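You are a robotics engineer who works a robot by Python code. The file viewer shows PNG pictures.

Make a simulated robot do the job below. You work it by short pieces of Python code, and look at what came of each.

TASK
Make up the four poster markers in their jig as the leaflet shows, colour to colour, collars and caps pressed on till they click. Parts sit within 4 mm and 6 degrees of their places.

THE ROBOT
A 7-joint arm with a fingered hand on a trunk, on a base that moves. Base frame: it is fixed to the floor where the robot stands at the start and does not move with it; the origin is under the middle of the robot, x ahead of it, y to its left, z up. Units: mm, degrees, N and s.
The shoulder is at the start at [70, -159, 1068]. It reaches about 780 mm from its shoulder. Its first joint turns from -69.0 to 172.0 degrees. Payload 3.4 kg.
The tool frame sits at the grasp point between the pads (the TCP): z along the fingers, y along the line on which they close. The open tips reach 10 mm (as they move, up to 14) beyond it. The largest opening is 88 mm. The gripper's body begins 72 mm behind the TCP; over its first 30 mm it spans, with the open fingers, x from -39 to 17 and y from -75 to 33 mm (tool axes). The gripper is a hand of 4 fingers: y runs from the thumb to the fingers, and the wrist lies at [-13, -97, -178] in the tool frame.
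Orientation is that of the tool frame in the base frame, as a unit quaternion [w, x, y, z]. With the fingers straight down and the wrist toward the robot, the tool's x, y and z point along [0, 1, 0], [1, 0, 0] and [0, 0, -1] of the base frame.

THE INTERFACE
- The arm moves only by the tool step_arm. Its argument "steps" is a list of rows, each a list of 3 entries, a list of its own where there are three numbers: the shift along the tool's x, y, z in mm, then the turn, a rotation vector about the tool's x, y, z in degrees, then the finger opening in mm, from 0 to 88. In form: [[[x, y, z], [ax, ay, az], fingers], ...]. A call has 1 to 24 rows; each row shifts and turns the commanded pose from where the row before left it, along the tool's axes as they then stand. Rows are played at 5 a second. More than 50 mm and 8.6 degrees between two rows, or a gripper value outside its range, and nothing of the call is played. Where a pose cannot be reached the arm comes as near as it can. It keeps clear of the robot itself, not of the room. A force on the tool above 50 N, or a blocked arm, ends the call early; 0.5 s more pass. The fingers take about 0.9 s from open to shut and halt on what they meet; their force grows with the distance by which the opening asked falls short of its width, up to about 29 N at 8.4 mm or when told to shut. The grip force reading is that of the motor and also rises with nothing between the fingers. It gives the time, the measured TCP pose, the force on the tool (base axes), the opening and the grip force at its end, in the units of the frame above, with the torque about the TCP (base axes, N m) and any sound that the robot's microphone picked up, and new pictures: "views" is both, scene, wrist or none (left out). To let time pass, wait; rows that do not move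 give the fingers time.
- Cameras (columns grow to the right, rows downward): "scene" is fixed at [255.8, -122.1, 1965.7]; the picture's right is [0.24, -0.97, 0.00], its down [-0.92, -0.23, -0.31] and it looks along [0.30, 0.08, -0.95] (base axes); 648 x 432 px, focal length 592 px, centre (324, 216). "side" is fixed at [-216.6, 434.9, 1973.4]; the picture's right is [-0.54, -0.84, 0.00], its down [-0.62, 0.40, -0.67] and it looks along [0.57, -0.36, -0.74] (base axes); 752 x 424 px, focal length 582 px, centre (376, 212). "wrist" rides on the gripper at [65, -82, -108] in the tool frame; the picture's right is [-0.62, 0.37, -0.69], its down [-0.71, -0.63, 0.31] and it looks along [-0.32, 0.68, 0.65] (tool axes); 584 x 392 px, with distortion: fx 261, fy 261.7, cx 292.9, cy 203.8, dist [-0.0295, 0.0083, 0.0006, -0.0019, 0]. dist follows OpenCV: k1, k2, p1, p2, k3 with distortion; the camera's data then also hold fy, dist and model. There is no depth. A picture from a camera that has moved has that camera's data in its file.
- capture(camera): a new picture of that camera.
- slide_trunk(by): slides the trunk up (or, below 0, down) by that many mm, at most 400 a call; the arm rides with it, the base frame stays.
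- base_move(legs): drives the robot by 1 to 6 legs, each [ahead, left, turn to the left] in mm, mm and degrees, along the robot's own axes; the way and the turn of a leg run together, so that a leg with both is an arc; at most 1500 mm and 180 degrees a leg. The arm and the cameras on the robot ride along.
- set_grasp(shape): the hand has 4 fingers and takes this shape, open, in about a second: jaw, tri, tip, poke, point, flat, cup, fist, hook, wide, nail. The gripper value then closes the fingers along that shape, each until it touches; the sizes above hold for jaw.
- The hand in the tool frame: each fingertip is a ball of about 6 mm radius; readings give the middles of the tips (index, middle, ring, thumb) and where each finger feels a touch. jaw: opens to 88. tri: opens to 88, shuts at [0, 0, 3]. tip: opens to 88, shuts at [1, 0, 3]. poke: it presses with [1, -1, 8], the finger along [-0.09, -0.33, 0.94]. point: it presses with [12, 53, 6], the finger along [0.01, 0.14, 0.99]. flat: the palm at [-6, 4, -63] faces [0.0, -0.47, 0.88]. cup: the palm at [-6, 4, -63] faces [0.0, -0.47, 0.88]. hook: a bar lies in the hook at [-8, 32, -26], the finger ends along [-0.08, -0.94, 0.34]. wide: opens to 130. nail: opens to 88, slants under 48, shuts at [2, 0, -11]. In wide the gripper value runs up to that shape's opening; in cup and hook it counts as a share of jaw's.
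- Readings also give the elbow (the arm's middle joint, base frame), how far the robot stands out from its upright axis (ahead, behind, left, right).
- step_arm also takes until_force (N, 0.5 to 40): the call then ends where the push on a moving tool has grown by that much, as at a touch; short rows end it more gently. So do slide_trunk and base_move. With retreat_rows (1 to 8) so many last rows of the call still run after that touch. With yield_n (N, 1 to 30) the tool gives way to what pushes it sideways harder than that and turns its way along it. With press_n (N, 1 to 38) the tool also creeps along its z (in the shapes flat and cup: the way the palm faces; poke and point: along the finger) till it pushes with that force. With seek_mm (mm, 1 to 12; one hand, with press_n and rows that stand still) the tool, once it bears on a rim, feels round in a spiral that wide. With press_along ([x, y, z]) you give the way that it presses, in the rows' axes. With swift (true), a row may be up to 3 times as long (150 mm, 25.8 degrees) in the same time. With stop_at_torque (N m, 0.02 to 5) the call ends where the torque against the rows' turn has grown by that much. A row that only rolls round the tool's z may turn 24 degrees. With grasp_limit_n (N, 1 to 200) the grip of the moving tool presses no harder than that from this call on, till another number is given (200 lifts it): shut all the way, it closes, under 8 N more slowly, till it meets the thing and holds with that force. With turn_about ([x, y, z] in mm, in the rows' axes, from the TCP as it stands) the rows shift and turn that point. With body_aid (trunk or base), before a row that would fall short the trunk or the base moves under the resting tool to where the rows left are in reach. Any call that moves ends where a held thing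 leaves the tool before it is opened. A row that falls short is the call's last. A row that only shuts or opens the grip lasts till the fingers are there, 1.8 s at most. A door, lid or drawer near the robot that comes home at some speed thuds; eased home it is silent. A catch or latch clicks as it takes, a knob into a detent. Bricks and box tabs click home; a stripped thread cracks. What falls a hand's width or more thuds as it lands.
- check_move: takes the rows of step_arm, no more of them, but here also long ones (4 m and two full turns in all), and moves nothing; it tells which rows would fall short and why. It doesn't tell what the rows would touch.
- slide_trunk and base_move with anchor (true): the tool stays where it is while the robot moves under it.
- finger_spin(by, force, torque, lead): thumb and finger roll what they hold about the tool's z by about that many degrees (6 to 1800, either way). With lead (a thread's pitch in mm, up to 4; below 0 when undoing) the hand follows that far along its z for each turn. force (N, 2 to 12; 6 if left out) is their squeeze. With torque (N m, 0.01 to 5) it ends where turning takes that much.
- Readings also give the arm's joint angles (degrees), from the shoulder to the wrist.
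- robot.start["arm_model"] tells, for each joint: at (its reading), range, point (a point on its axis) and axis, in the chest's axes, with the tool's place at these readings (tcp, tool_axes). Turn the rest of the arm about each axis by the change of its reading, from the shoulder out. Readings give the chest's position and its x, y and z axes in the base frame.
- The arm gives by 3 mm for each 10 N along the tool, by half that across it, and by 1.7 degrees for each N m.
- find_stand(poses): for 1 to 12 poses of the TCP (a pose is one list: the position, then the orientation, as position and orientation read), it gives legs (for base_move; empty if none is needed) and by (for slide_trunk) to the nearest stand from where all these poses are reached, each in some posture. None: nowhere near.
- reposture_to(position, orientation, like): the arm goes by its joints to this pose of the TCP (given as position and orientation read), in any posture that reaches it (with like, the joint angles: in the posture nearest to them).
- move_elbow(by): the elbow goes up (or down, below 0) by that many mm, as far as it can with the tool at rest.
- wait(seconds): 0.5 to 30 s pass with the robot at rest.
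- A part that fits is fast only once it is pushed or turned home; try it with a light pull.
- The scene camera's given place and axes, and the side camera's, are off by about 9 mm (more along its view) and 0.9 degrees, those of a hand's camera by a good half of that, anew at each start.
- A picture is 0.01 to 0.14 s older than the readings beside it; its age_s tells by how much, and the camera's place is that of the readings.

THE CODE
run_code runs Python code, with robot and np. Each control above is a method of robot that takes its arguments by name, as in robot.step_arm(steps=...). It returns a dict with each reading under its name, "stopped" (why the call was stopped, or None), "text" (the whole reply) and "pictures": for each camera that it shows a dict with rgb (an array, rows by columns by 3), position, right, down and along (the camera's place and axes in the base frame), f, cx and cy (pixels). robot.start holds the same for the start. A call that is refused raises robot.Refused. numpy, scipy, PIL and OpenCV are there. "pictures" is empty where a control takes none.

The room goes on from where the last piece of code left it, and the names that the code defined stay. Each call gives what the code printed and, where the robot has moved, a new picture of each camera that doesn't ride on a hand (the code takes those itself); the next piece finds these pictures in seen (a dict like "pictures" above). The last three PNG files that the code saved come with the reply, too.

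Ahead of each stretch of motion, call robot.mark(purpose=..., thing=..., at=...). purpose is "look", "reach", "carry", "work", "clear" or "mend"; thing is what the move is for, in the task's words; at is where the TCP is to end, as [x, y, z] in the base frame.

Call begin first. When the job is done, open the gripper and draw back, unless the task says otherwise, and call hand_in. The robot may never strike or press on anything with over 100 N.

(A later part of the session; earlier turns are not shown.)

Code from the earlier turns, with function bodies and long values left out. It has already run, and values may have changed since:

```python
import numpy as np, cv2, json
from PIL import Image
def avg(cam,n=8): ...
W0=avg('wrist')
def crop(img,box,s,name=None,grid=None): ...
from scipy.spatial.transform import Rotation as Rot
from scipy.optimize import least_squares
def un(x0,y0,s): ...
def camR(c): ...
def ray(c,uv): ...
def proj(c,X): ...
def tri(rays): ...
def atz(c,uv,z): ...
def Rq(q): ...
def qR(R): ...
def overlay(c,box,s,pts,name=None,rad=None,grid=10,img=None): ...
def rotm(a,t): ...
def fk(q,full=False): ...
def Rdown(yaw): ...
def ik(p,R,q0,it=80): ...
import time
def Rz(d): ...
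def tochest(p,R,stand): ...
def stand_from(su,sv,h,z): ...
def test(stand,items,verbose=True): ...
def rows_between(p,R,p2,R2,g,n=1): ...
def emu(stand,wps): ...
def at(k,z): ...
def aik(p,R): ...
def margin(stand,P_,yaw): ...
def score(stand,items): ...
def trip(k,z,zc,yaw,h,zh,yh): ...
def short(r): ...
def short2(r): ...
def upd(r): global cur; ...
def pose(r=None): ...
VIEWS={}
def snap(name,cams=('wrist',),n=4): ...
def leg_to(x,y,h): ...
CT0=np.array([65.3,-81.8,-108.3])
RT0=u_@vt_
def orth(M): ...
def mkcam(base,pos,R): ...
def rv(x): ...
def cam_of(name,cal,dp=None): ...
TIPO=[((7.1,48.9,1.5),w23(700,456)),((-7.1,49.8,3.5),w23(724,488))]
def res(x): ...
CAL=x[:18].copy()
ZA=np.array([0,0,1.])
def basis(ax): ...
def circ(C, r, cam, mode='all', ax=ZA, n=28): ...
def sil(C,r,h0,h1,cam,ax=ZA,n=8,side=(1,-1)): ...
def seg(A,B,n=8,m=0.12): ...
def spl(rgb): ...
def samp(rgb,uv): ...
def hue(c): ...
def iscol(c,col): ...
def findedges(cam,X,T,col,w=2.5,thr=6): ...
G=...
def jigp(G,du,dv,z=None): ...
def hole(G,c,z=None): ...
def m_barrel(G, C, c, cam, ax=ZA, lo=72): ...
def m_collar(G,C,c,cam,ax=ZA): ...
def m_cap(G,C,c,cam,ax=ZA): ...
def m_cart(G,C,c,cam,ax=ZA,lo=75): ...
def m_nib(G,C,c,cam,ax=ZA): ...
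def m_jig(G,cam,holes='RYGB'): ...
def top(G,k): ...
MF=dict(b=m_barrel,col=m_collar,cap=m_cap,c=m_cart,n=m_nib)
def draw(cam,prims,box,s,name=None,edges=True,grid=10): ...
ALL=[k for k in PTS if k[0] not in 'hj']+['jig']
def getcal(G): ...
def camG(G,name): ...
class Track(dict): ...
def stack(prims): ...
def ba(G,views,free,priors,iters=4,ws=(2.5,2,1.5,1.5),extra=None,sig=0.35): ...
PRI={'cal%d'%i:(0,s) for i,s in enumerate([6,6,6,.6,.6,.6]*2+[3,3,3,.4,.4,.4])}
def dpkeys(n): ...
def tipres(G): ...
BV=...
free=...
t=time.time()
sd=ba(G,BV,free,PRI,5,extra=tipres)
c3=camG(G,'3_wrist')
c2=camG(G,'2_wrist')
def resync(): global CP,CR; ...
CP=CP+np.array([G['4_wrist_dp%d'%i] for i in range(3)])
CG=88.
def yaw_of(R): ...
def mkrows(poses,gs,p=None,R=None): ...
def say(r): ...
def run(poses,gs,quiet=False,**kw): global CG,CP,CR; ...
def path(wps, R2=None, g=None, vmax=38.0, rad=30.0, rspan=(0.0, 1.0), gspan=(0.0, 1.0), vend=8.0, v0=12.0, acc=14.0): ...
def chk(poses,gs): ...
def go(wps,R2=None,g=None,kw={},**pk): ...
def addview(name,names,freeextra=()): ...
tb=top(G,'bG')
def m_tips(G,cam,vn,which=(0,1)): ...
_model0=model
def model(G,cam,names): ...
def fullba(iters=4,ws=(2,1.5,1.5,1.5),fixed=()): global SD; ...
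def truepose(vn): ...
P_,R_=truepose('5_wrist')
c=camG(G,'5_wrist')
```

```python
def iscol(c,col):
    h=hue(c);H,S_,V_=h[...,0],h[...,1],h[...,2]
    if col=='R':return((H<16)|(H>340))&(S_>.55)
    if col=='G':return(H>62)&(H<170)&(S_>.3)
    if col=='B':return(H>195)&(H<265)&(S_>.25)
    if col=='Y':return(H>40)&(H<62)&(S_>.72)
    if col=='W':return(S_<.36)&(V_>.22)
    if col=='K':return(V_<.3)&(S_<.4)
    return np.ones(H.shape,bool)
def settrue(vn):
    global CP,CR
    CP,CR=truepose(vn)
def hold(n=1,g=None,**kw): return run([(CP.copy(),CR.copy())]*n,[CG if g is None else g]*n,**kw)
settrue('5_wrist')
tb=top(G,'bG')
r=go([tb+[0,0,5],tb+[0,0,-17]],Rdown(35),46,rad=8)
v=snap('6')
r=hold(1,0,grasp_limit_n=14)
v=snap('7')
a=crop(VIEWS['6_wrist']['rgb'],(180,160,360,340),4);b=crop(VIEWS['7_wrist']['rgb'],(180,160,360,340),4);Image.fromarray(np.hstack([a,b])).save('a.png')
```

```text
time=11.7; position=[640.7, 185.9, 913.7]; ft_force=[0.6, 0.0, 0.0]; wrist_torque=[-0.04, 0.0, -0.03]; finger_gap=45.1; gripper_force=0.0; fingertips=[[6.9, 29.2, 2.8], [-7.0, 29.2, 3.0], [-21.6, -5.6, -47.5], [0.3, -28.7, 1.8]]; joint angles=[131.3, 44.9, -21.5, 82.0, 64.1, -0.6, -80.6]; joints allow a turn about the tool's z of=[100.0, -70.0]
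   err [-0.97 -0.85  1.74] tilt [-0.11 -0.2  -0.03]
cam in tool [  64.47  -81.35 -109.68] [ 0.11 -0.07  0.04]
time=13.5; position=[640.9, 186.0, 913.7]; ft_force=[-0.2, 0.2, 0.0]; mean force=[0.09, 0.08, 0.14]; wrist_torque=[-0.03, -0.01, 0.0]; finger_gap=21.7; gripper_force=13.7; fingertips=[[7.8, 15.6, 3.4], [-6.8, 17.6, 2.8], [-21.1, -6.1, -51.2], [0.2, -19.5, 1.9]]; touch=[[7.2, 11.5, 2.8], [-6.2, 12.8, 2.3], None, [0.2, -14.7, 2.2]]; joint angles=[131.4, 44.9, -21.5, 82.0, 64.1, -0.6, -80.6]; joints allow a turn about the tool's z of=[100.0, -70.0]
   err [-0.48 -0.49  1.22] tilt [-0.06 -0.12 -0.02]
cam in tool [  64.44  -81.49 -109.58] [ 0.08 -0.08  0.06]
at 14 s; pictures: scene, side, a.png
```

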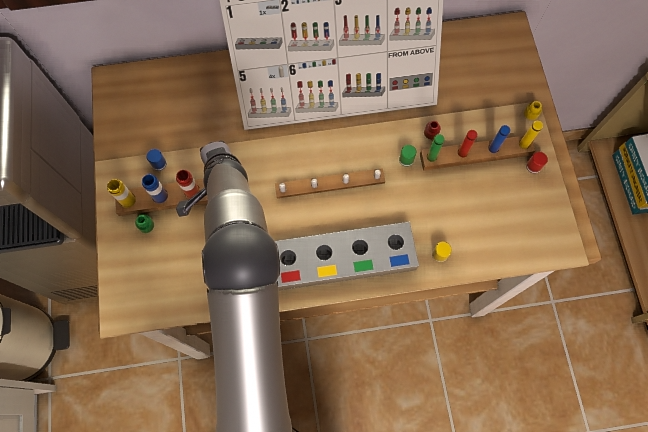

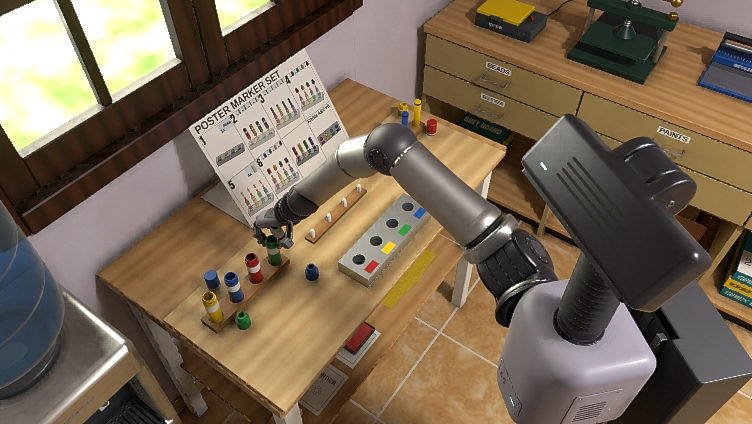

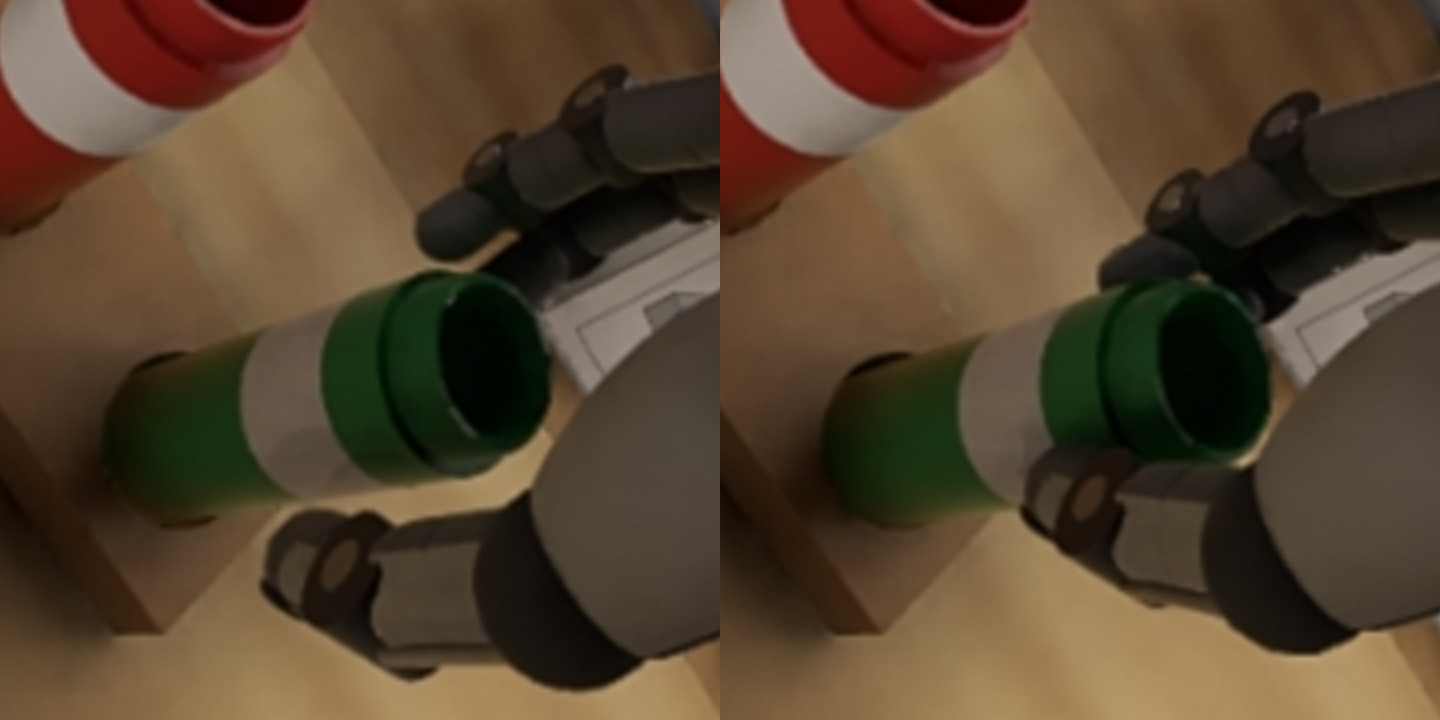

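```python
addview('6_wrist',['bB','bR','bG','capB','tips:6_wrist'][:4])
CP,CR=truepose('6_wrist')
h=hole(G,'G')
robot.mark(purpose='carry',thing='green barrel',at=[float(h[0]),float(h[1]),915])
r=go([CP+[0,0,70],np.r_[h[:2],982],np.r_[h[:2],964]],Rdown(22),rad=[40,16],rspan=(.15,.9),v0=8,acc=10)
v=snap('8')
crop(v['wrist']['rgb'],(100,130,380,392),4.5,'a.png',20);
```

```text
{'6_wrist': (195, 0.25)}
6_wrist [-0.19 -0.04  0.34 -0.04  0.14 -0.08]
time=18.3; position=[577.5, -110.1, 964.9]; ft_force=[0.1, 0.0, 0.0]; wrist_torque=[0.0, 0.02, 0.02]; finger_gap=21.4; gripper_force=13.8; fingertips=[[8.4, 15.9, 3.3], [-6.8, 16.4, 3.1], [-21.8, -3.5, -54.7], [0.5, -18.7, 2.6]]; touch=[[5.9, 11.9, 3.4], [-7.4, 12.8, 2.9], None, [0.4, -15.4, 2.8]]; joint angles=[146.1, 37.2, -79.0, 113.2, 108.8, -43.5, -124.1]; joints allow a turn about the tool's z of=[210.0, -160.0]
   err [ 1.07 -0.55  0.9 ] tilt [-0.16  0.38  0.17]
cam in tool [  65.3   -81.51 -108.92] [-0.12 -0.05  0.11]
at 18 s; pictures: scene, side, a.png
```

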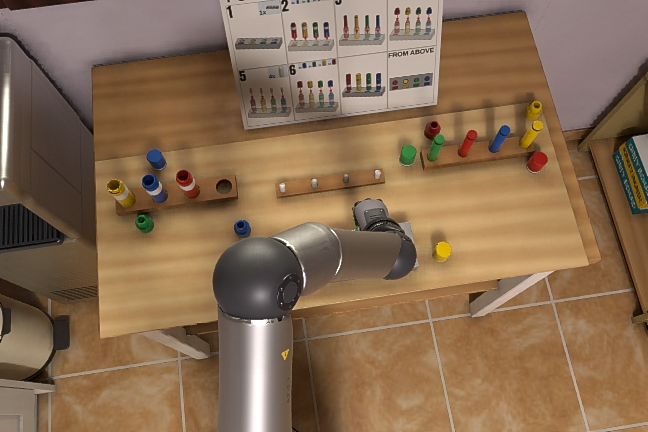

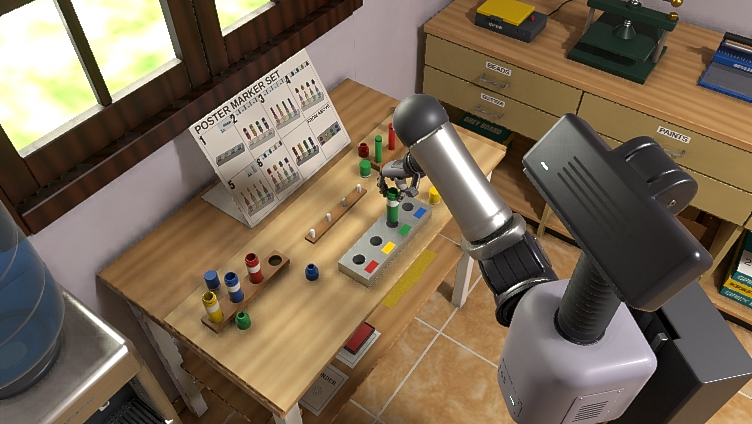

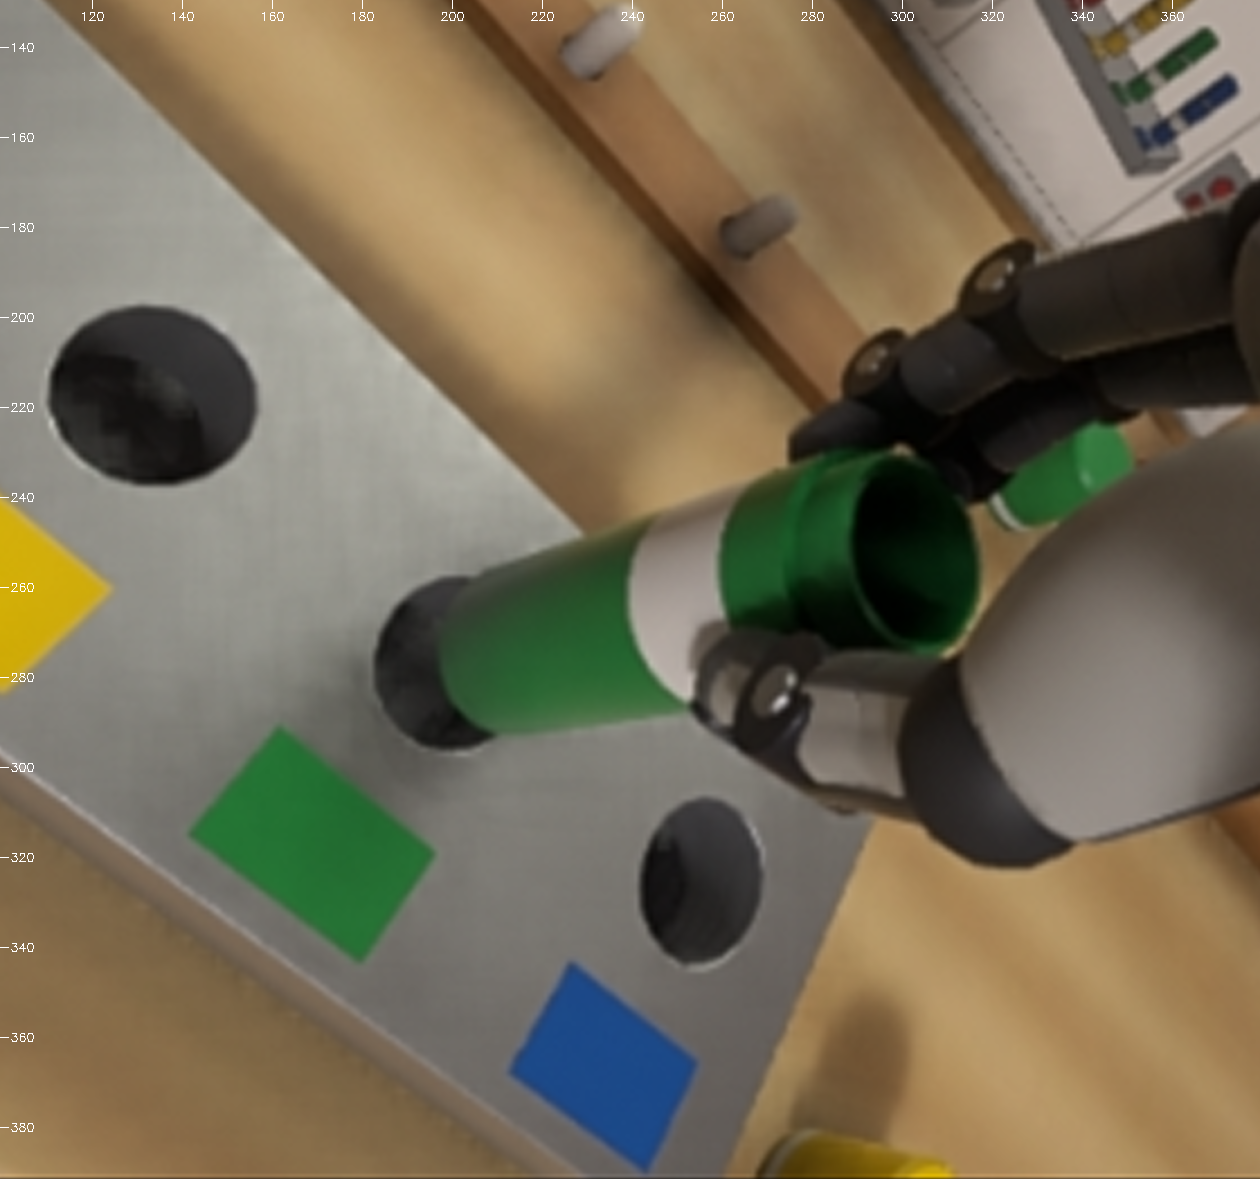

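```python
def tpG(G,vn):
    P_,R_=pose(VIEWS[vn]['state']);dp=np.array([G.get('%s_dp%d'%(vn,i),0.) for i in range(6)]);return P_+dp[:3],rv(dp[3:])@R_
def heldpose(G,vn):
    P_,R_=tpG(G,vn);h=[G['%s_dph%d'%(vn,i)] for i in range(5)]
    ax=np.array([np.tan(np.radians(h[3])),np.tan(np.radians(h[4])),-1.]);ax/=np.linalg.norm(ax)
    return P_+R_@(np.array([h[0],h[1],3.])+ax*h[2]),R_@ax   # top centre, up axis
def m_held(G,cam,vn,k):
    C,ax=heldpose(G,vn);t,c=k[:-1],k[-1]
    if t=='b': return m_barrel(G,C,c,cam,ax,lo=G['b_len']-4)+[(circ(C-ax*G['b_len'],G['b_r']-0.2,cam,'near',ax),c)]
    if t=='c': return m_cart(G,C,c,cam,ax,lo=G['c_len']-5)+[(circ(C-ax*G['c_len'],G['c_rb'],cam,'near',ax,16),c)]
    return MF[t](G,C,c,cam,ax)
def model(G,cam,names):
    out=[]
    for k in names:
        if k.startswith('tips:'): out+=m_tips(G,cam,k[5:])
        elif k.startswith('held:'): out+=m_held(G,cam,*k.split(':')[1:])
        else: out+=_model0(G,cam,[k])
    return out
def touchcentre(r,state):
    T=np.array([t[:2] for t in state['touch'] if t is not None])
    return least_squares(lambda c:np.r_[np.linalg.norm(T-c,axis=1)-r,0.02*c],[0,0]).x
def heldkeys(vn,xy,htop,s=(.8,.8,1.5,2.5,2.5)):
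    ks=['%s_dph%d'%(vn,i) for i in range(5)]
    for k,m,s_ in zip(ks,[xy[0],xy[1],htop,0,0],s):G[k]=m;PRI[k]=(m,s_)
    return ks
G['b_len']=100.
hk=heldkeys('8_wrist',(-0.4,-0.5),18.)
addview('8_wrist',['jig:RYB','n1','n2','n3','capG','capY','tips:8_wrist'][:6])
BV['8_wrist']=['jig','n1','n2','n3','capG','capY','held:8_wrist:bG']
VIEWS['8_side']=avg('side',4);VIEWS['8_side']['state']=VIEWS['8_wrist']['state']
BV['8_side']=['held:8_wrist:bG']
sd=ba(G,{'8_wrist':['held:8_wrist:bG'],'8_side':BV['8_side']},hk+['b_len'],PRI,5,ws=(4,3,2,1.5))
print([ (round(G[k],2),round(sd[k],2)) for k in hk+['b_len']])
def fullba(iters=4,ws=(2,1.5,1.5,1.5),fixed=()):
    global SD
    free=[k for k in G if k not in('T','b_hn','col_hs','col_rn','c_k')+tuple(fixed) and '_dp' not in k]+sum([dpkeys(n) for n in BV if n.endswith('wrist')],[])+[k for k in G if '_dph' in k and k.split('_dph')[0] in BV]
    SD=ba(G,BV,free,PRI,iters,ws)
    print(getcal(G).reshape(3,6))
    print(', '.join('%s %.1f'%(k,G[k]) for k in free if 'cal' not in k and '_dp' not in k))
    for n in BV:
        if n.endswith('wrist'):print(n,np.array([G[k] for k in dpkeys(n)]),np.array([G[k] for k in G if k.startswith(n+'_dph')]))
fullba()
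C,ax=heldpose(G,'8_wrist');print('top',C,'axis',ax,'bottom',C-ax*G['b_len'],'hole',hole(G,'G'))
c=camG(G,'8_wrist');draw(c,model(G,c,BV['8_wrist']),(160,200,340,350),7,'a.png',True);
c=camG(G,'8_side');draw(c,model(G,c,BV['8_side']+['jig']),(360,165,430,245),12,'b.png',False);
```

```text
{'8_wrist': (237, 0.25)}
8_wrist [ 1.13  0.2   0.28 -0.02 -0.16  0.01]
{'8_wrist': (61, 0.12), '8_side': (77, 0.12)}
[(np.float64(0.01), np.float64(0.27)), (np.float64(-0.48), np.float64(0.32)), (np.float64(19.01), np.float64(0.51)), (np.float64(0.59), np.float64(0.31)), (np.float64(-0.84), np.float64(0.3)), (np.float64(100.57), np.float64(1.09))]
{'0_scene': (906, 0.12), '0_side': (931, 0.12), '0_wrist': (201, 0.12), '2_wrist': (566, 0.12), '3_wrist': (418, 0.12), '4_wrist': (387, 0.12), '5_wrist': (252, 0.12), '6_wrist': (196, 0.25), '8_wrist': (315, 0.12), '8_side': (75, 0.12)}
[[ 4.63  2.18 -1.26 -0.38  0.05 -0.69]
 [ 2.84 -0.82  2.2   0.42  0.31  0.2 ]
 [ 2.93 -2.07 -4.45 -0.27  0.01  0.63]]
jx 563.1, jy -77.2, jyaw 22.0, jz 863.9, jr 15.5, jsp 70.0, jb 37.1, jf 53.2, jl 139.8, lu0 27.1, lu1 47.0, lw 17.9, b_top 928.5, b_r 14.8, b_ri 10.9, b_w0 40.9, b_w1 20.3, b_rn 11.1, col_top 864.4, col_r 15.6, col_ri 6.9, col_h 36.5, cap_top 868.4, cap_r 15.3, cap_h 32.7, c_top 934.9, c_r 9.1, n_top 858.4, n_r 4.6, bYx 568.9, bYy 367.8, bBx 593.2, bBy 307.3, bRx 617.5, bRy 247.1, bGx 641.9, bGy 186.8, capBx 665.6, capBy 338.1, colGx 530.8, colGy 320.2, colBx 566.0, colBy 127.0, n1x 665.1, n1y 69.5, n2x 690.3, n2y 9.3, n3x 713.1, n3y -51.3, n4x 740.3, n4y -111.0, capYx 608.0, capYy -266.3, capGx 794.4, capGy -162.8, capRx 840.3, capRy -423.2, colRx 868.8, colRy -202.8, colYx 962.9, colYy -403.4, cGx 803.2, cGy -211.9, cRx 827.0, cRy -272.3, cBx 851.3, cBy -332.5, cYx 875.7, cYy -392.9, tip_r 5.5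, b_len 100.1
0_wrist [-0.24  0.41  0.26  0.05 -0.03  0.05] []
2_wrist [-0.48 -0.76  0.03 -0.    0.05  0.11] []
3_wrist [-0.37 -0.6   0.64 -0.03 -0.   -0.01] []
4_wrist [ 0.32  0.31 -0.69 -0.04 -0.03 -0.03] []
5_wrist [-0.01  0.62 -0.6  -0.02 -0.01 -0.04] []
6_wrist [-0.23 -0.03  0.1  -0.01  0.03 -0.04] []
8_wrist [ 0.93  0.03  0.24 -0.01 -0.1   0.01] [-0.07 -0.28 18.87  0.43 -0.76]
top [ 577.99 -110.16  981.01] axis [-0.01  0.    1.  ] bottom [ 579.01 -110.64  880.89] hole [ 576.18 -109.68  863.87]
at 18 s; pictures: a.png, b.png
```

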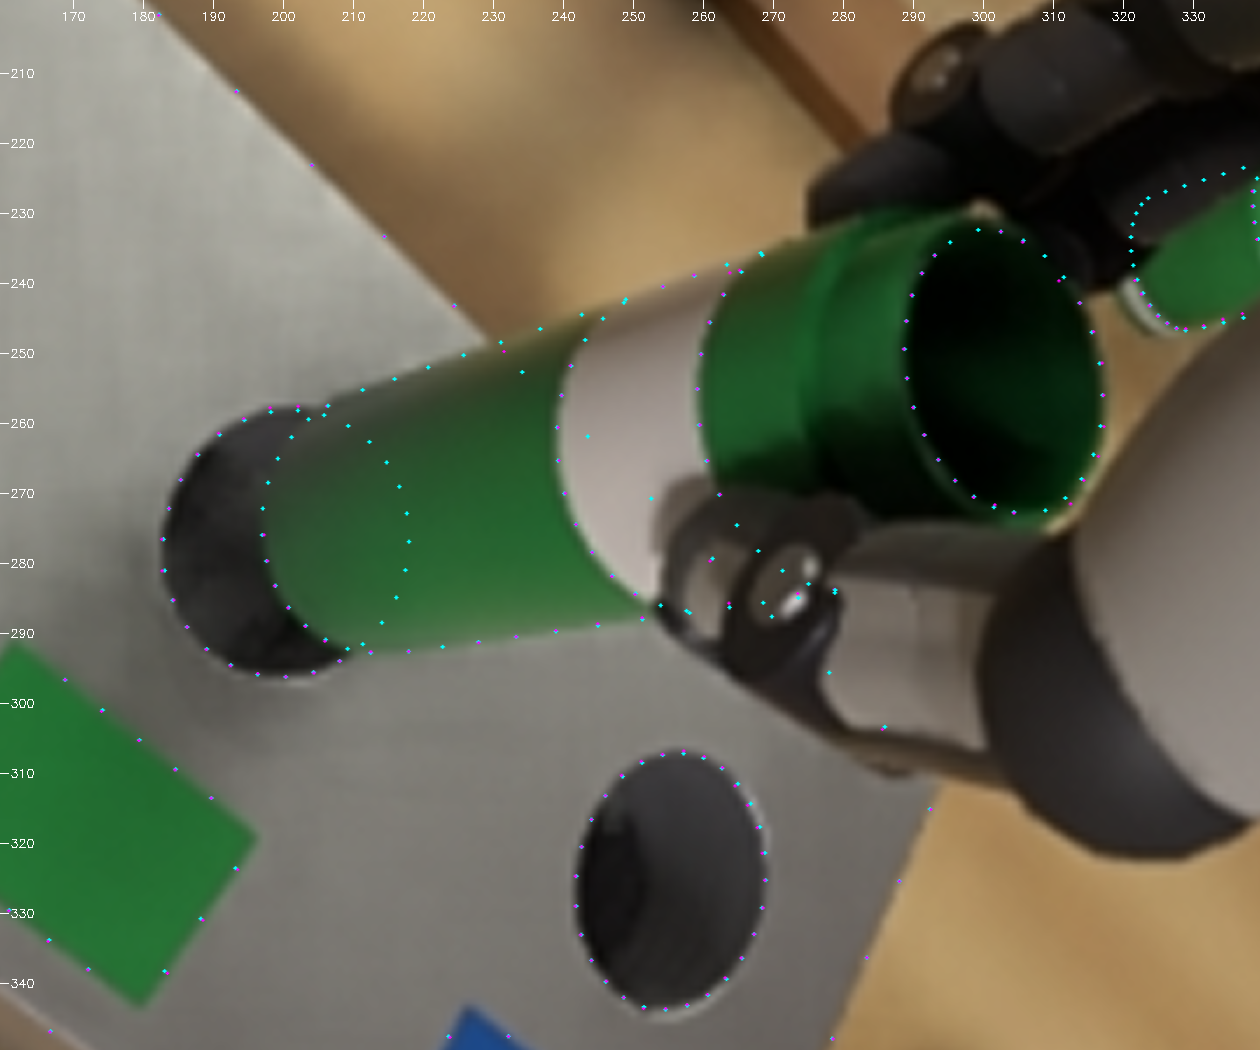

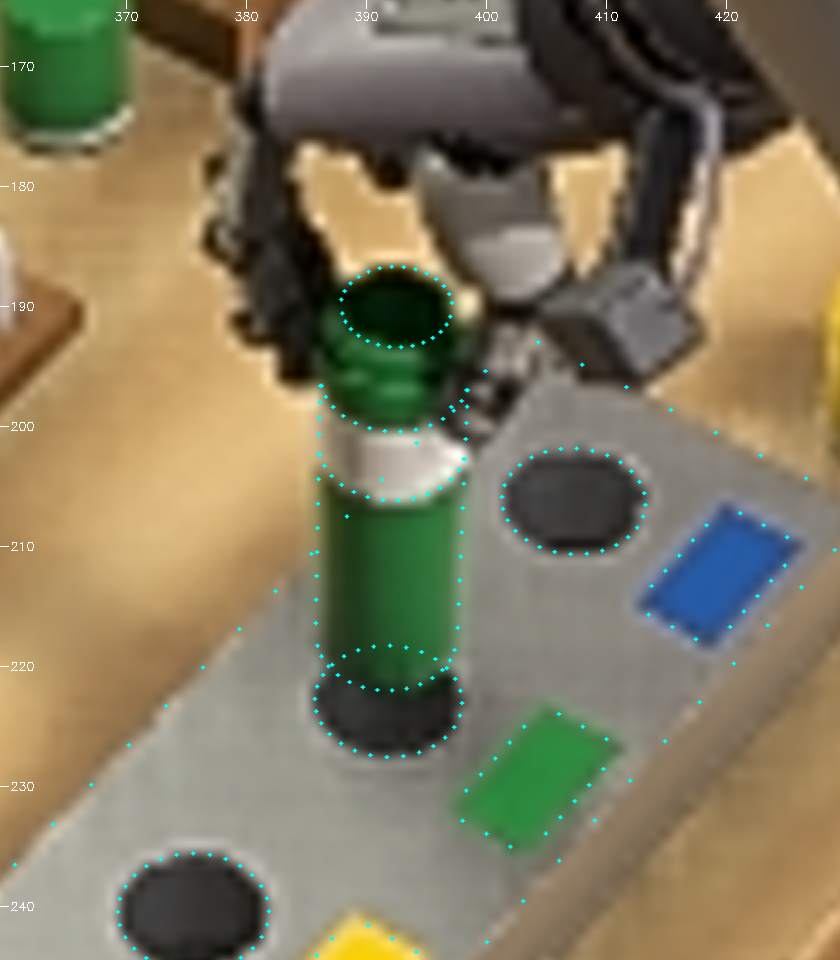

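```python
def align(vn,length,target,Rtilt=True):
    # tool pose that puts the held part's lower end at target, upright
    P_,R_=truepose(vn);C,ax=heldpose(G,vn);B=C-ax*length
    a=np.cross(ax,ZA);Rc=Rot.from_rotvec(a).as_matrix() if Rtilt else np.eye(3)
    return np.array(target)+Rc@(P_-B),Rc@R_
def refit(vn,names,k,prev=None,hprior=None,side=False):
    hk=heldkeys(vn,*hprior) if hprior else ['%s_dph%d'%(vn,i) for i in range(5)]
    if prev:
        for i,kk in enumerate(hk):G[kk]=G['%s_dph%d'%(prev,i)];PRI[kk]=(G[kk],[.4,.4,.5,.7,.7][i])
    ks=dpkeys(vn);BV[vn]=names+['held:%s:%s'%(vn,k)];vs={vn:BV[vn]}
    sn=vn.replace('wrist','side')
    if sn in VIEWS: vs[sn]=['held:%s:%s'%(vn,k)]
    sd=ba(G,vs,ks+hk,{**PRI,**{q:(0,1.2 if i<3 else .15) for i,q in enumerate(ks)}},5,ws=(4,3,2,1.5))
    print(vn,np.array([G[q] for q in ks]),'held',np.array([G[q] for q in hk]),'sd',np.array([sd[q] for q in hk]))
    return heldpose(G,vn)
settrue('8_wrist')
h=hole(G,'G');p2,R2=align('8_wrist',100,h+[0,0,3])
r=go([p2+[0,0,3],p2],R2,rad=3)
v=snap('9',('wrist','side'))
C,ax=refit('9_wrist',['jig','n2','n3'],'bG',prev='8_wrist');print(C-ax*100-h,ax)
c=camG(G,'9_wrist');draw(c,model(G,c,BV['9_wrist']),(160,200,340,350),7,'a.png',False);
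```

```text
time=19.5; position=[575.3, -108.6, 950.2]; ft_force=[0.6, -0.7, -0.1]; wrist_torque=[-0.01, -0.01, -0.01]; finger_gap=21.4; gripper_force=14.2; fingertips=[[7.8, 15.1, 3.0], [-6.8, 16.4, 3.1], [-21.8, -3.5, -54.7], [0.5, -18.7, 2.6]]; touch=[[6.1, 11.7, 3.0], [-7.2, 12.3, 3.0], None, [0.6, -15.2, 2.3]]; joint angles=[145.4, 39.5, -77.5, 112.6, 110.2, -43.2, -125.7]; joints allow a turn about the tool's z of=[210.0, -160.0]
   err [-1.16  0.92 -0.8 ] tilt [ 0.21  0.02 -0.01]
cam in tool [  63.78  -80.69 -108.32] [0.11 0.1  0.17]
{'9_wrist': (267, 0.12), '9_side': (75, 0.12)}
9_wrist [ 0.09 -0.62 -0.34 -0.   -0.02  0.02] held [-0.12 -0.33 18.97  0.37 -0.43] sd [0.18 0.21 0.31 0.22 0.2 ]
[-1.56  0.45  1.97] [ 0.01 -0.    1.  ]
at 19 s; pictures: scene, side, a.png
```

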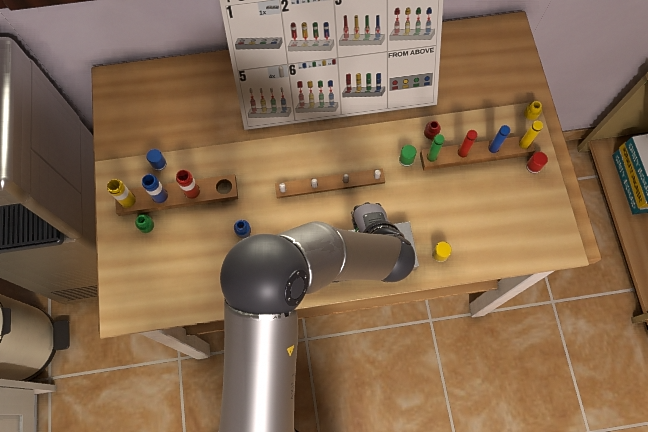

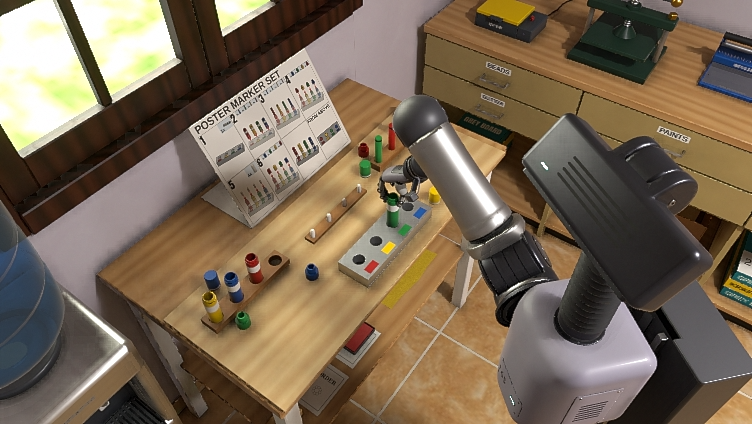

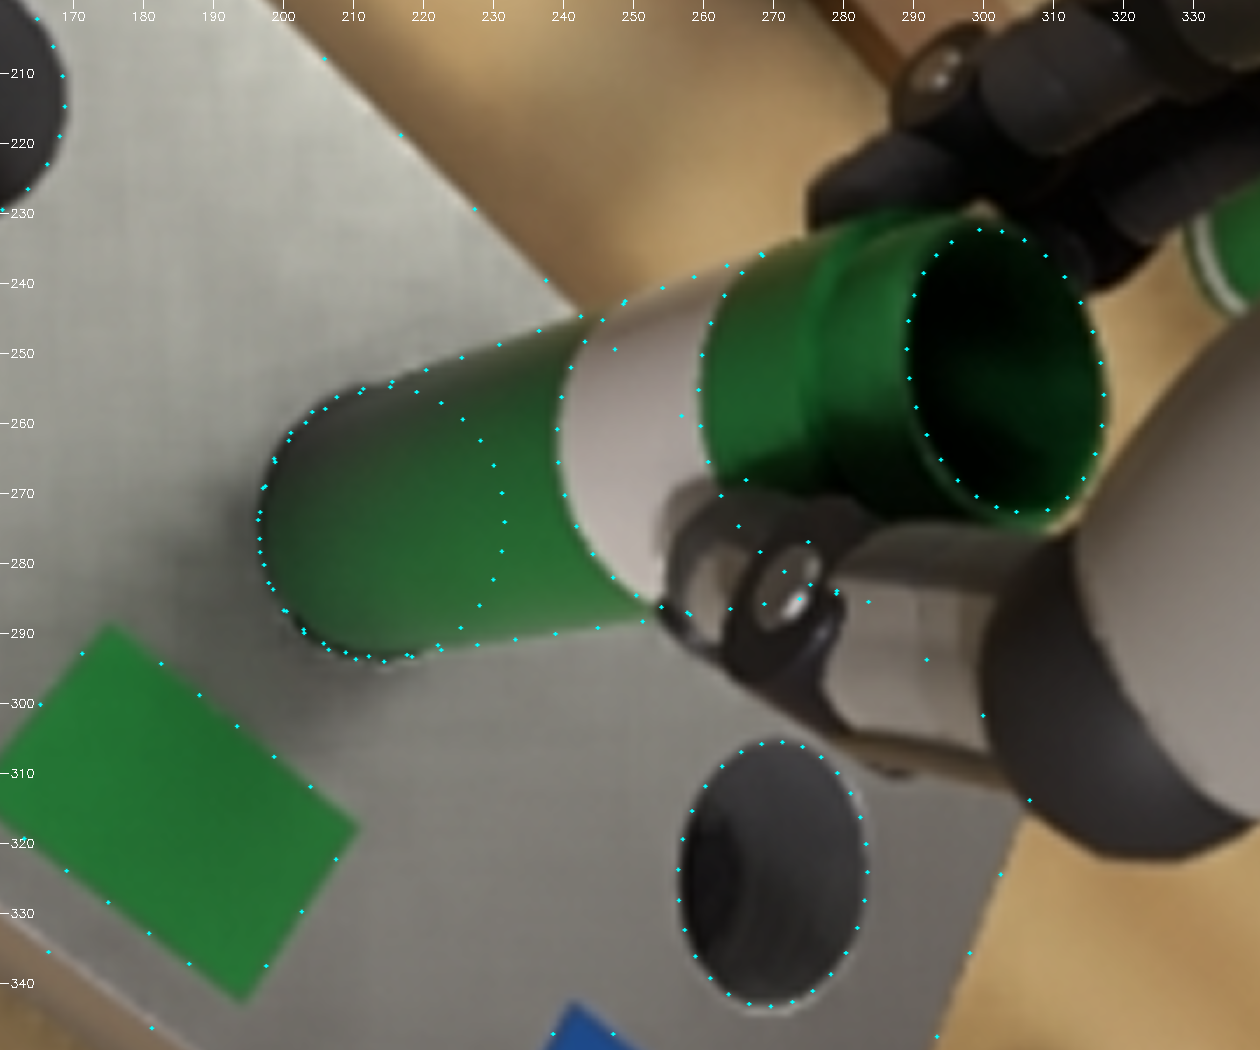

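```python
def line(p2,R2=None,step=4.,first=None):
    R2=CR if R2 is None else R2;poses=[];p=CP.copy()
    if first is not None: poses.append((np.array(first),R2));p=np.array(first)
    n=max(1,int(np.ceil(np.linalg.norm(p2-p)/step)))
    poses+=[(p+(p2-p)*(i+1)/n,R2) for i in range(n)];return poses,[CG]*len(poses)
settrue('9_wrist')
p2,R2=align('9_wrist',100,h+[-0.3,0,1.5],False)
r=run(*line(p2+[0,0,-39],R2,4.5,first=p2),until_force=4)
v=snap('10',('wrist',))
crop(v['wrist']['rgb'],(160,200,340,350),6,'a.png');
```

```text
stopped=stopped in row 10: the force on the tool changed by as much as was asked; the commanded pose now lies on the row's line, as far along as the tool got; time=22.0; position=[578.6, -109.5, 918.3]; ft_force=[-0.4, -0.3, 2.1]; wrist_torque=[-0.02, -0.01, -0.01]; finger_gap=21.0; gripper_force=14.2; fingertips=[[7.8, 15.1, 3.0], [-6.6, 16.9, 3.6], [-21.8, -3.5, -54.7], [-1.0, -18.8, 1.5]]; touch=[[6.3, 12.0, 2.7], [-6.0, 12.6, 2.9], None, [-1.0, -14.3, 2.1]]; joint angles=[143.2, 44.4, -73.7, 110.3, 115.0, -42.5, -130.7]; joints allow a turn about the tool's z of=[220.0, -160.0]; stopped in row 10=the force on the tool changed by as much as was asked; the commanded pose now lies on the row's line, as far along as the tool got
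   err [1.94 0.17 7.91] tilt [-0.06 -0.08 -0.02]
cam in tool [  65.81  -83.04 -110.07] [0.15 0.25 0.18]
at 22 s; pictures: scene, side, a.png
```

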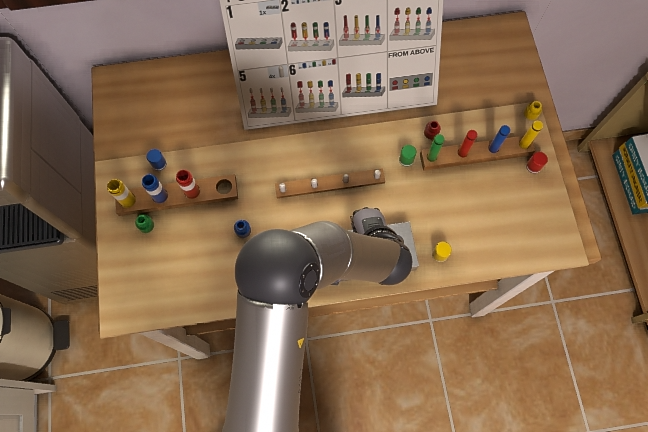

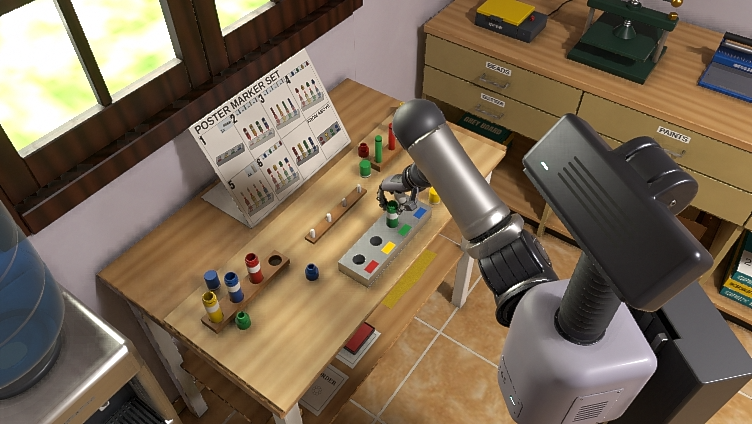

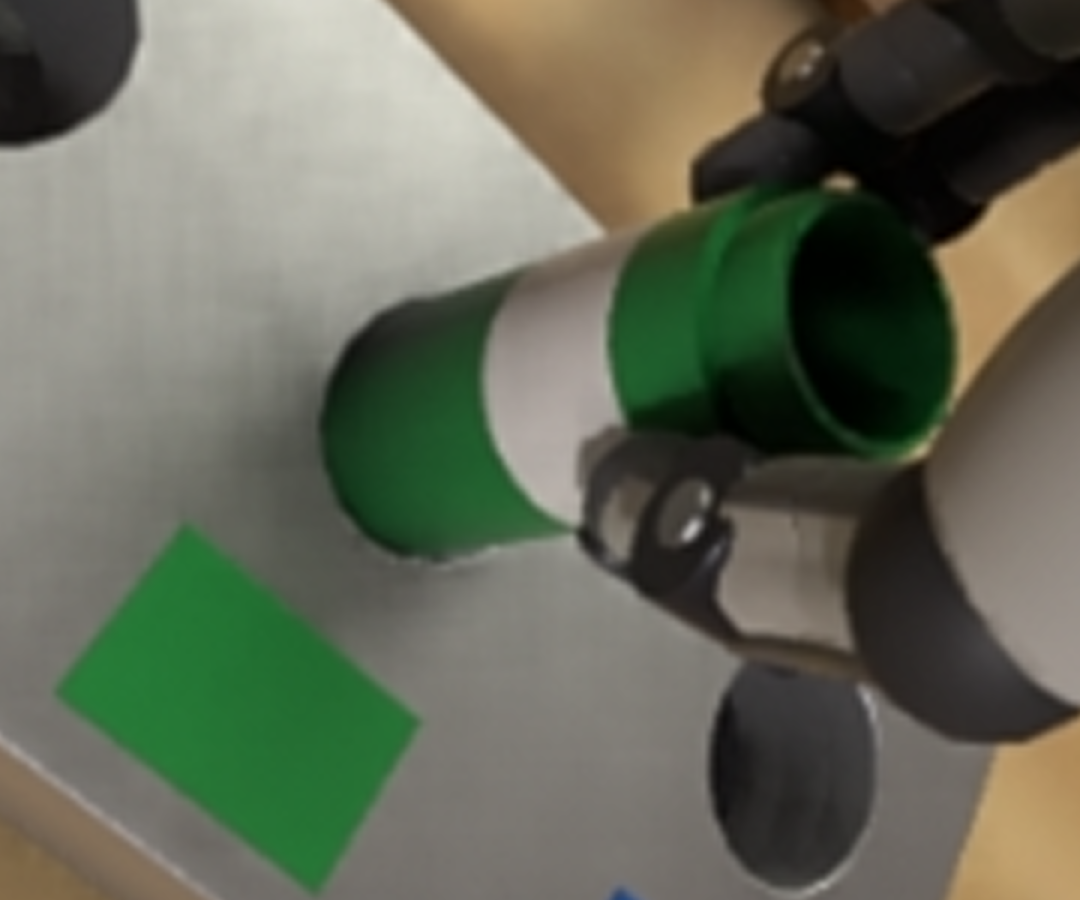

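```python
def L(p): return [float(round(x,1)) for x in p]
def locate(vn,names,free=()):
    BV[vn]=names;ks=dpkeys(vn)
    ba(G,{vn:names},ks+list(free),{**PRI,**{k:(0,1.2 if i<3 else .15) for i,k in enumerate(ks)},**{k:(G[k],1.) for k in free}},5,ws=(4,3,2,1.5))
    print(vn,np.array([G[k] for k in ks]));settrue(vn)
NS=[10]
def nsnap(cams=('wrist',)):
    NS[0]+=1;snap(str(NS[0]),cams);return '%d_wrist'%NS[0]
def show(vn,box=(130,150,380,380),s=4.5,name='a.png',names=None):
    c=camG(G,vn);return draw(c,model(G,c,names or BV[vn]),box,s,name,False,20)
robot.mark(purpose='clear',thing='green barrel',at=L(CP+[0,0,45]))
hold(1,48,quiet=True)
tb=top(G,'bR')
robot.mark(purpose='reach',thing='red barrel',at=L(tb+[0,0,-17]))
r=go([CP+[0,0,58],tb+[0,0,46],tb+[0,0,18]],Rdown(35),50,rad=[26,22],rspan=(.12,.9))
vn=nsnap();locate(vn,['bY','bB','bR','capB']);print('top in tool',CR.T@(tb-CP));show(vn);
```

```text
time=27.4; position=[618.6, 247.5, 948.1]; ft_force=[-0.1, 0.1, -0.2]; wrist_torque=[0.02, 0.0, 0.02]; finger_gap=49.5; gripper_force=0.0; fingertips=[[7.0, 31.2, 3.2], [-6.4, 30.9, 3.1], [-20.7, -5.7, -47.0], [0.0, -30.9, 3.5]]; joint angles=[121.1, 19.0, -35.4, 80.9, 83.8, -16.7, -70.3]; joints allow a turn about the tool's z of=[10.0, -80.0]
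   err [1.1  0.44 1.56] tilt [-0.15  0.21 -0.13]
cam in tool [  65.54  -79.5  -108.85] [-0.13 -0.04  0.06]
{'11_wrist': (172, 0.12)}
11_wrist [-0.06  0.59  0.23  0.05  0.01 -0.03]
top in tool [-0.27 -1.35 19.8 ]
at 27 s; pictures: scene, side, a.png
```

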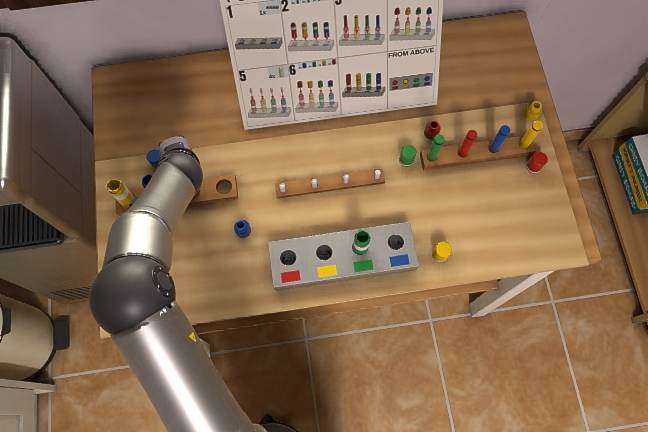

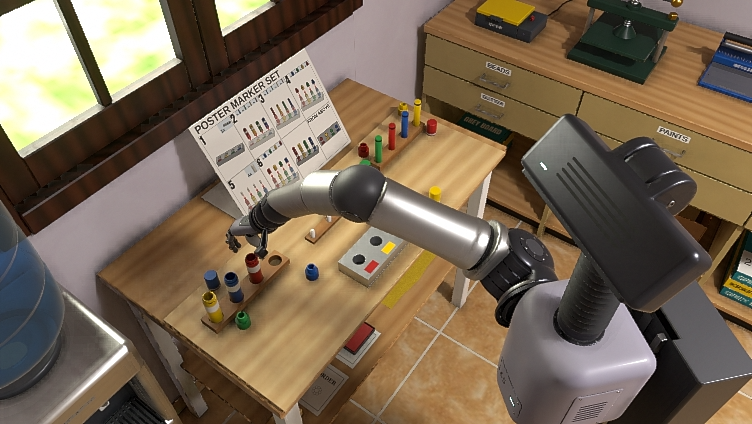

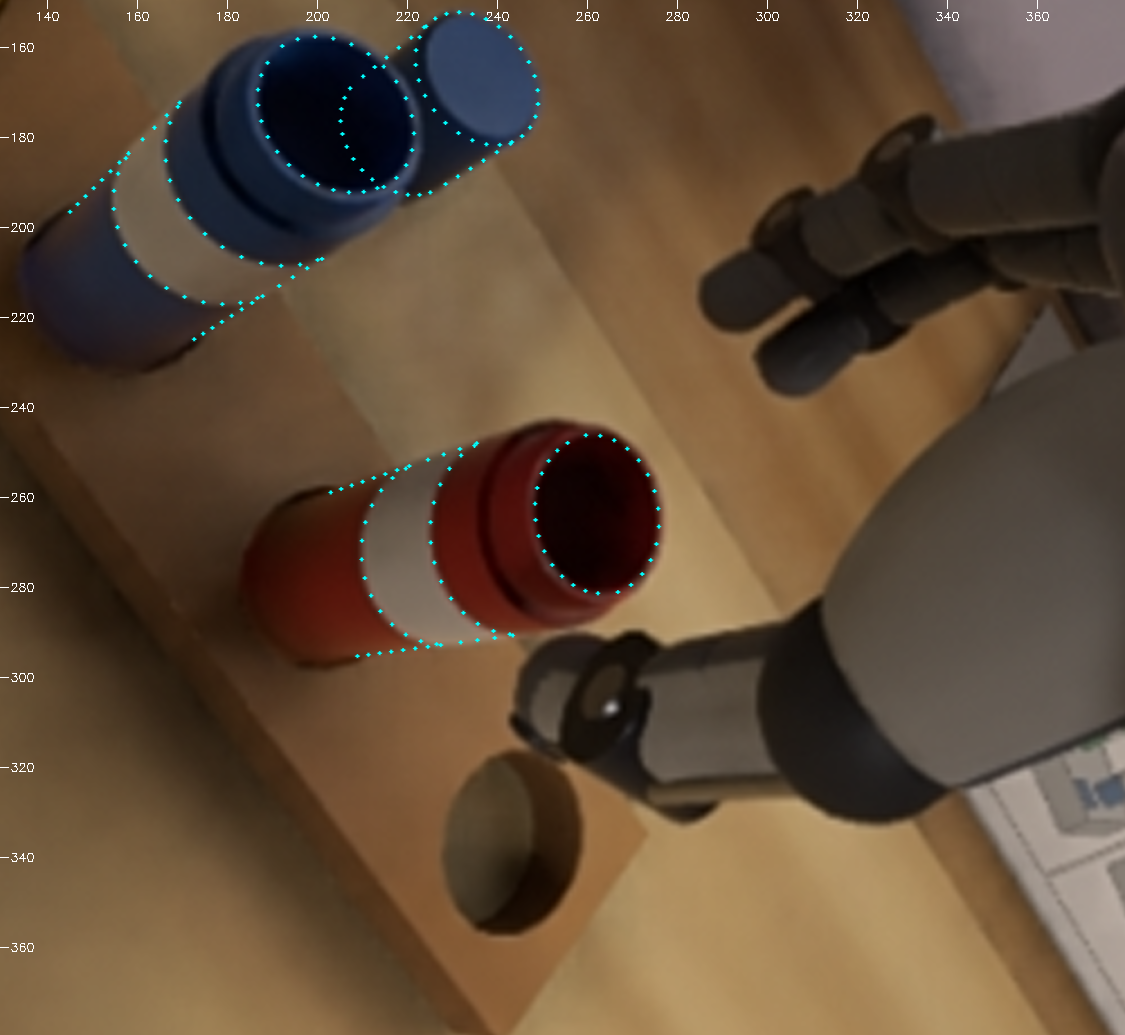

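```python
def grip_barrel(k,yaw):
    tb=top(G,k)
    go([tb+[0,0,5],tb+[0,0,-17]],Rdown(yaw),44,rad=8,kw=dict(quiet=True))
    r=hold(1,0,grasp_limit_n=14)
    assert 18<r['finger_gap']<26 and sum(t is not None for t in r['touch'])==3
    return r
def carry_barrel(c,via,yaw=22):
    h=hole(G,c);ht=19.
    robot.mark(purpose='carry',thing=NAME[c]+' barrel',at=L(h+[0,0,54]))
    r=go(via+[np.r_[h[:2],via[-1][2]],h+[0,0,100-ht+3+8]],Rdown(yaw),rad=[40]+[40]*(len(via)-1)+[22],rspan=(.15,.9),v0=8,acc=10)
    vn=nsnap(('wrist','side'))
    C,ax=refit(vn,['jig','n1','n2','n3','n4'],'b'+c,hprior=(touchcentre(14.3,cur)*.5,ht));print('foot - hole',C-ax*100-h,'axis',np.degrees(ax[:2]))
    show(vn);settrue(vn);return vn
NAME=dict(R='red',Y='yellow',G='green',B='blue')
grip_barrel('bR',35)
vn=carry_barrel('R',[CP+[0,0,72]])
```

```text
time=29.8; position=[617.8, 245.4, 913.1]; ft_force=[-0.3, 0.8, 0.9]; mean force=[0.06, 0.03, 0.1]; wrist_torque=[-0.01, 0.01, 0.0]; finger_gap=23.3; gripper_force=14.2; fingertips=[[6.8, 17.1, 3.1], [-7.0, 16.9, 2.8], [-20.8, -5.3, -49.2], [-0.1, -17.4, 2.0]]; touch=[[6.4, 12.8, 3.2], [-6.6, 13.5, 2.7], None, [-1.3, -15.4, 2.5]]; joint angles=[118.6, 24.3, -28.9, 79.9, 96.5, -11.4, -87.7]; joints allow a turn about the tool's z of=[10.0, -70.0]
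   err [ 0.27 -1.22  1.04] tilt [-0.   -0.15 -0.11]
time=32.9; position=[521.5, 17.4, 953.7]; ft_force=[0.4, 0.1, -0.7]; wrist_torque=[0.01, 0.01, 0.0]; finger_gap=22.5; gripper_force=14.3; fingertips=[[8.6, 15.8, 3.9], [-7.0, 16.9, 2.8], [-21.1, -4.1, -55.6], [0.8, -18.6, 2.2]]; touch=[[5.9, 13.5, 2.6], [-6.4, 13.3, 3.2], None, [-1.3, -14.6, 2.1]]; joint angles=[132.2, 15.8, -59.5, 129.0, 132.5, -43.0, -124.8]; joints allow a turn about the tool's z of=[220.0, -210.0]
   err [-2.28 -2.77 -2.17] tilt [0.29 0.22 0.43]
cam in tool [  67.14  -81.04 -109.16] [ 0.1  -0.09 -0.02]
{'12_wrist': (158, 0.12), '12_side': (65, 0.12)}
12_wrist [ 0.18  0.39  0.81  0.03 -0.02 -0.07] held [ 0.35  0.71 19.45 -0.18 -0.32] sd [0.28 0.34 0.51 0.39 0.34]
foot - hole [-1.57 -0.92  7.1 ] axis [-0.02 -0.6 ]
at 33 s; pictures: scene, side, a.png
```

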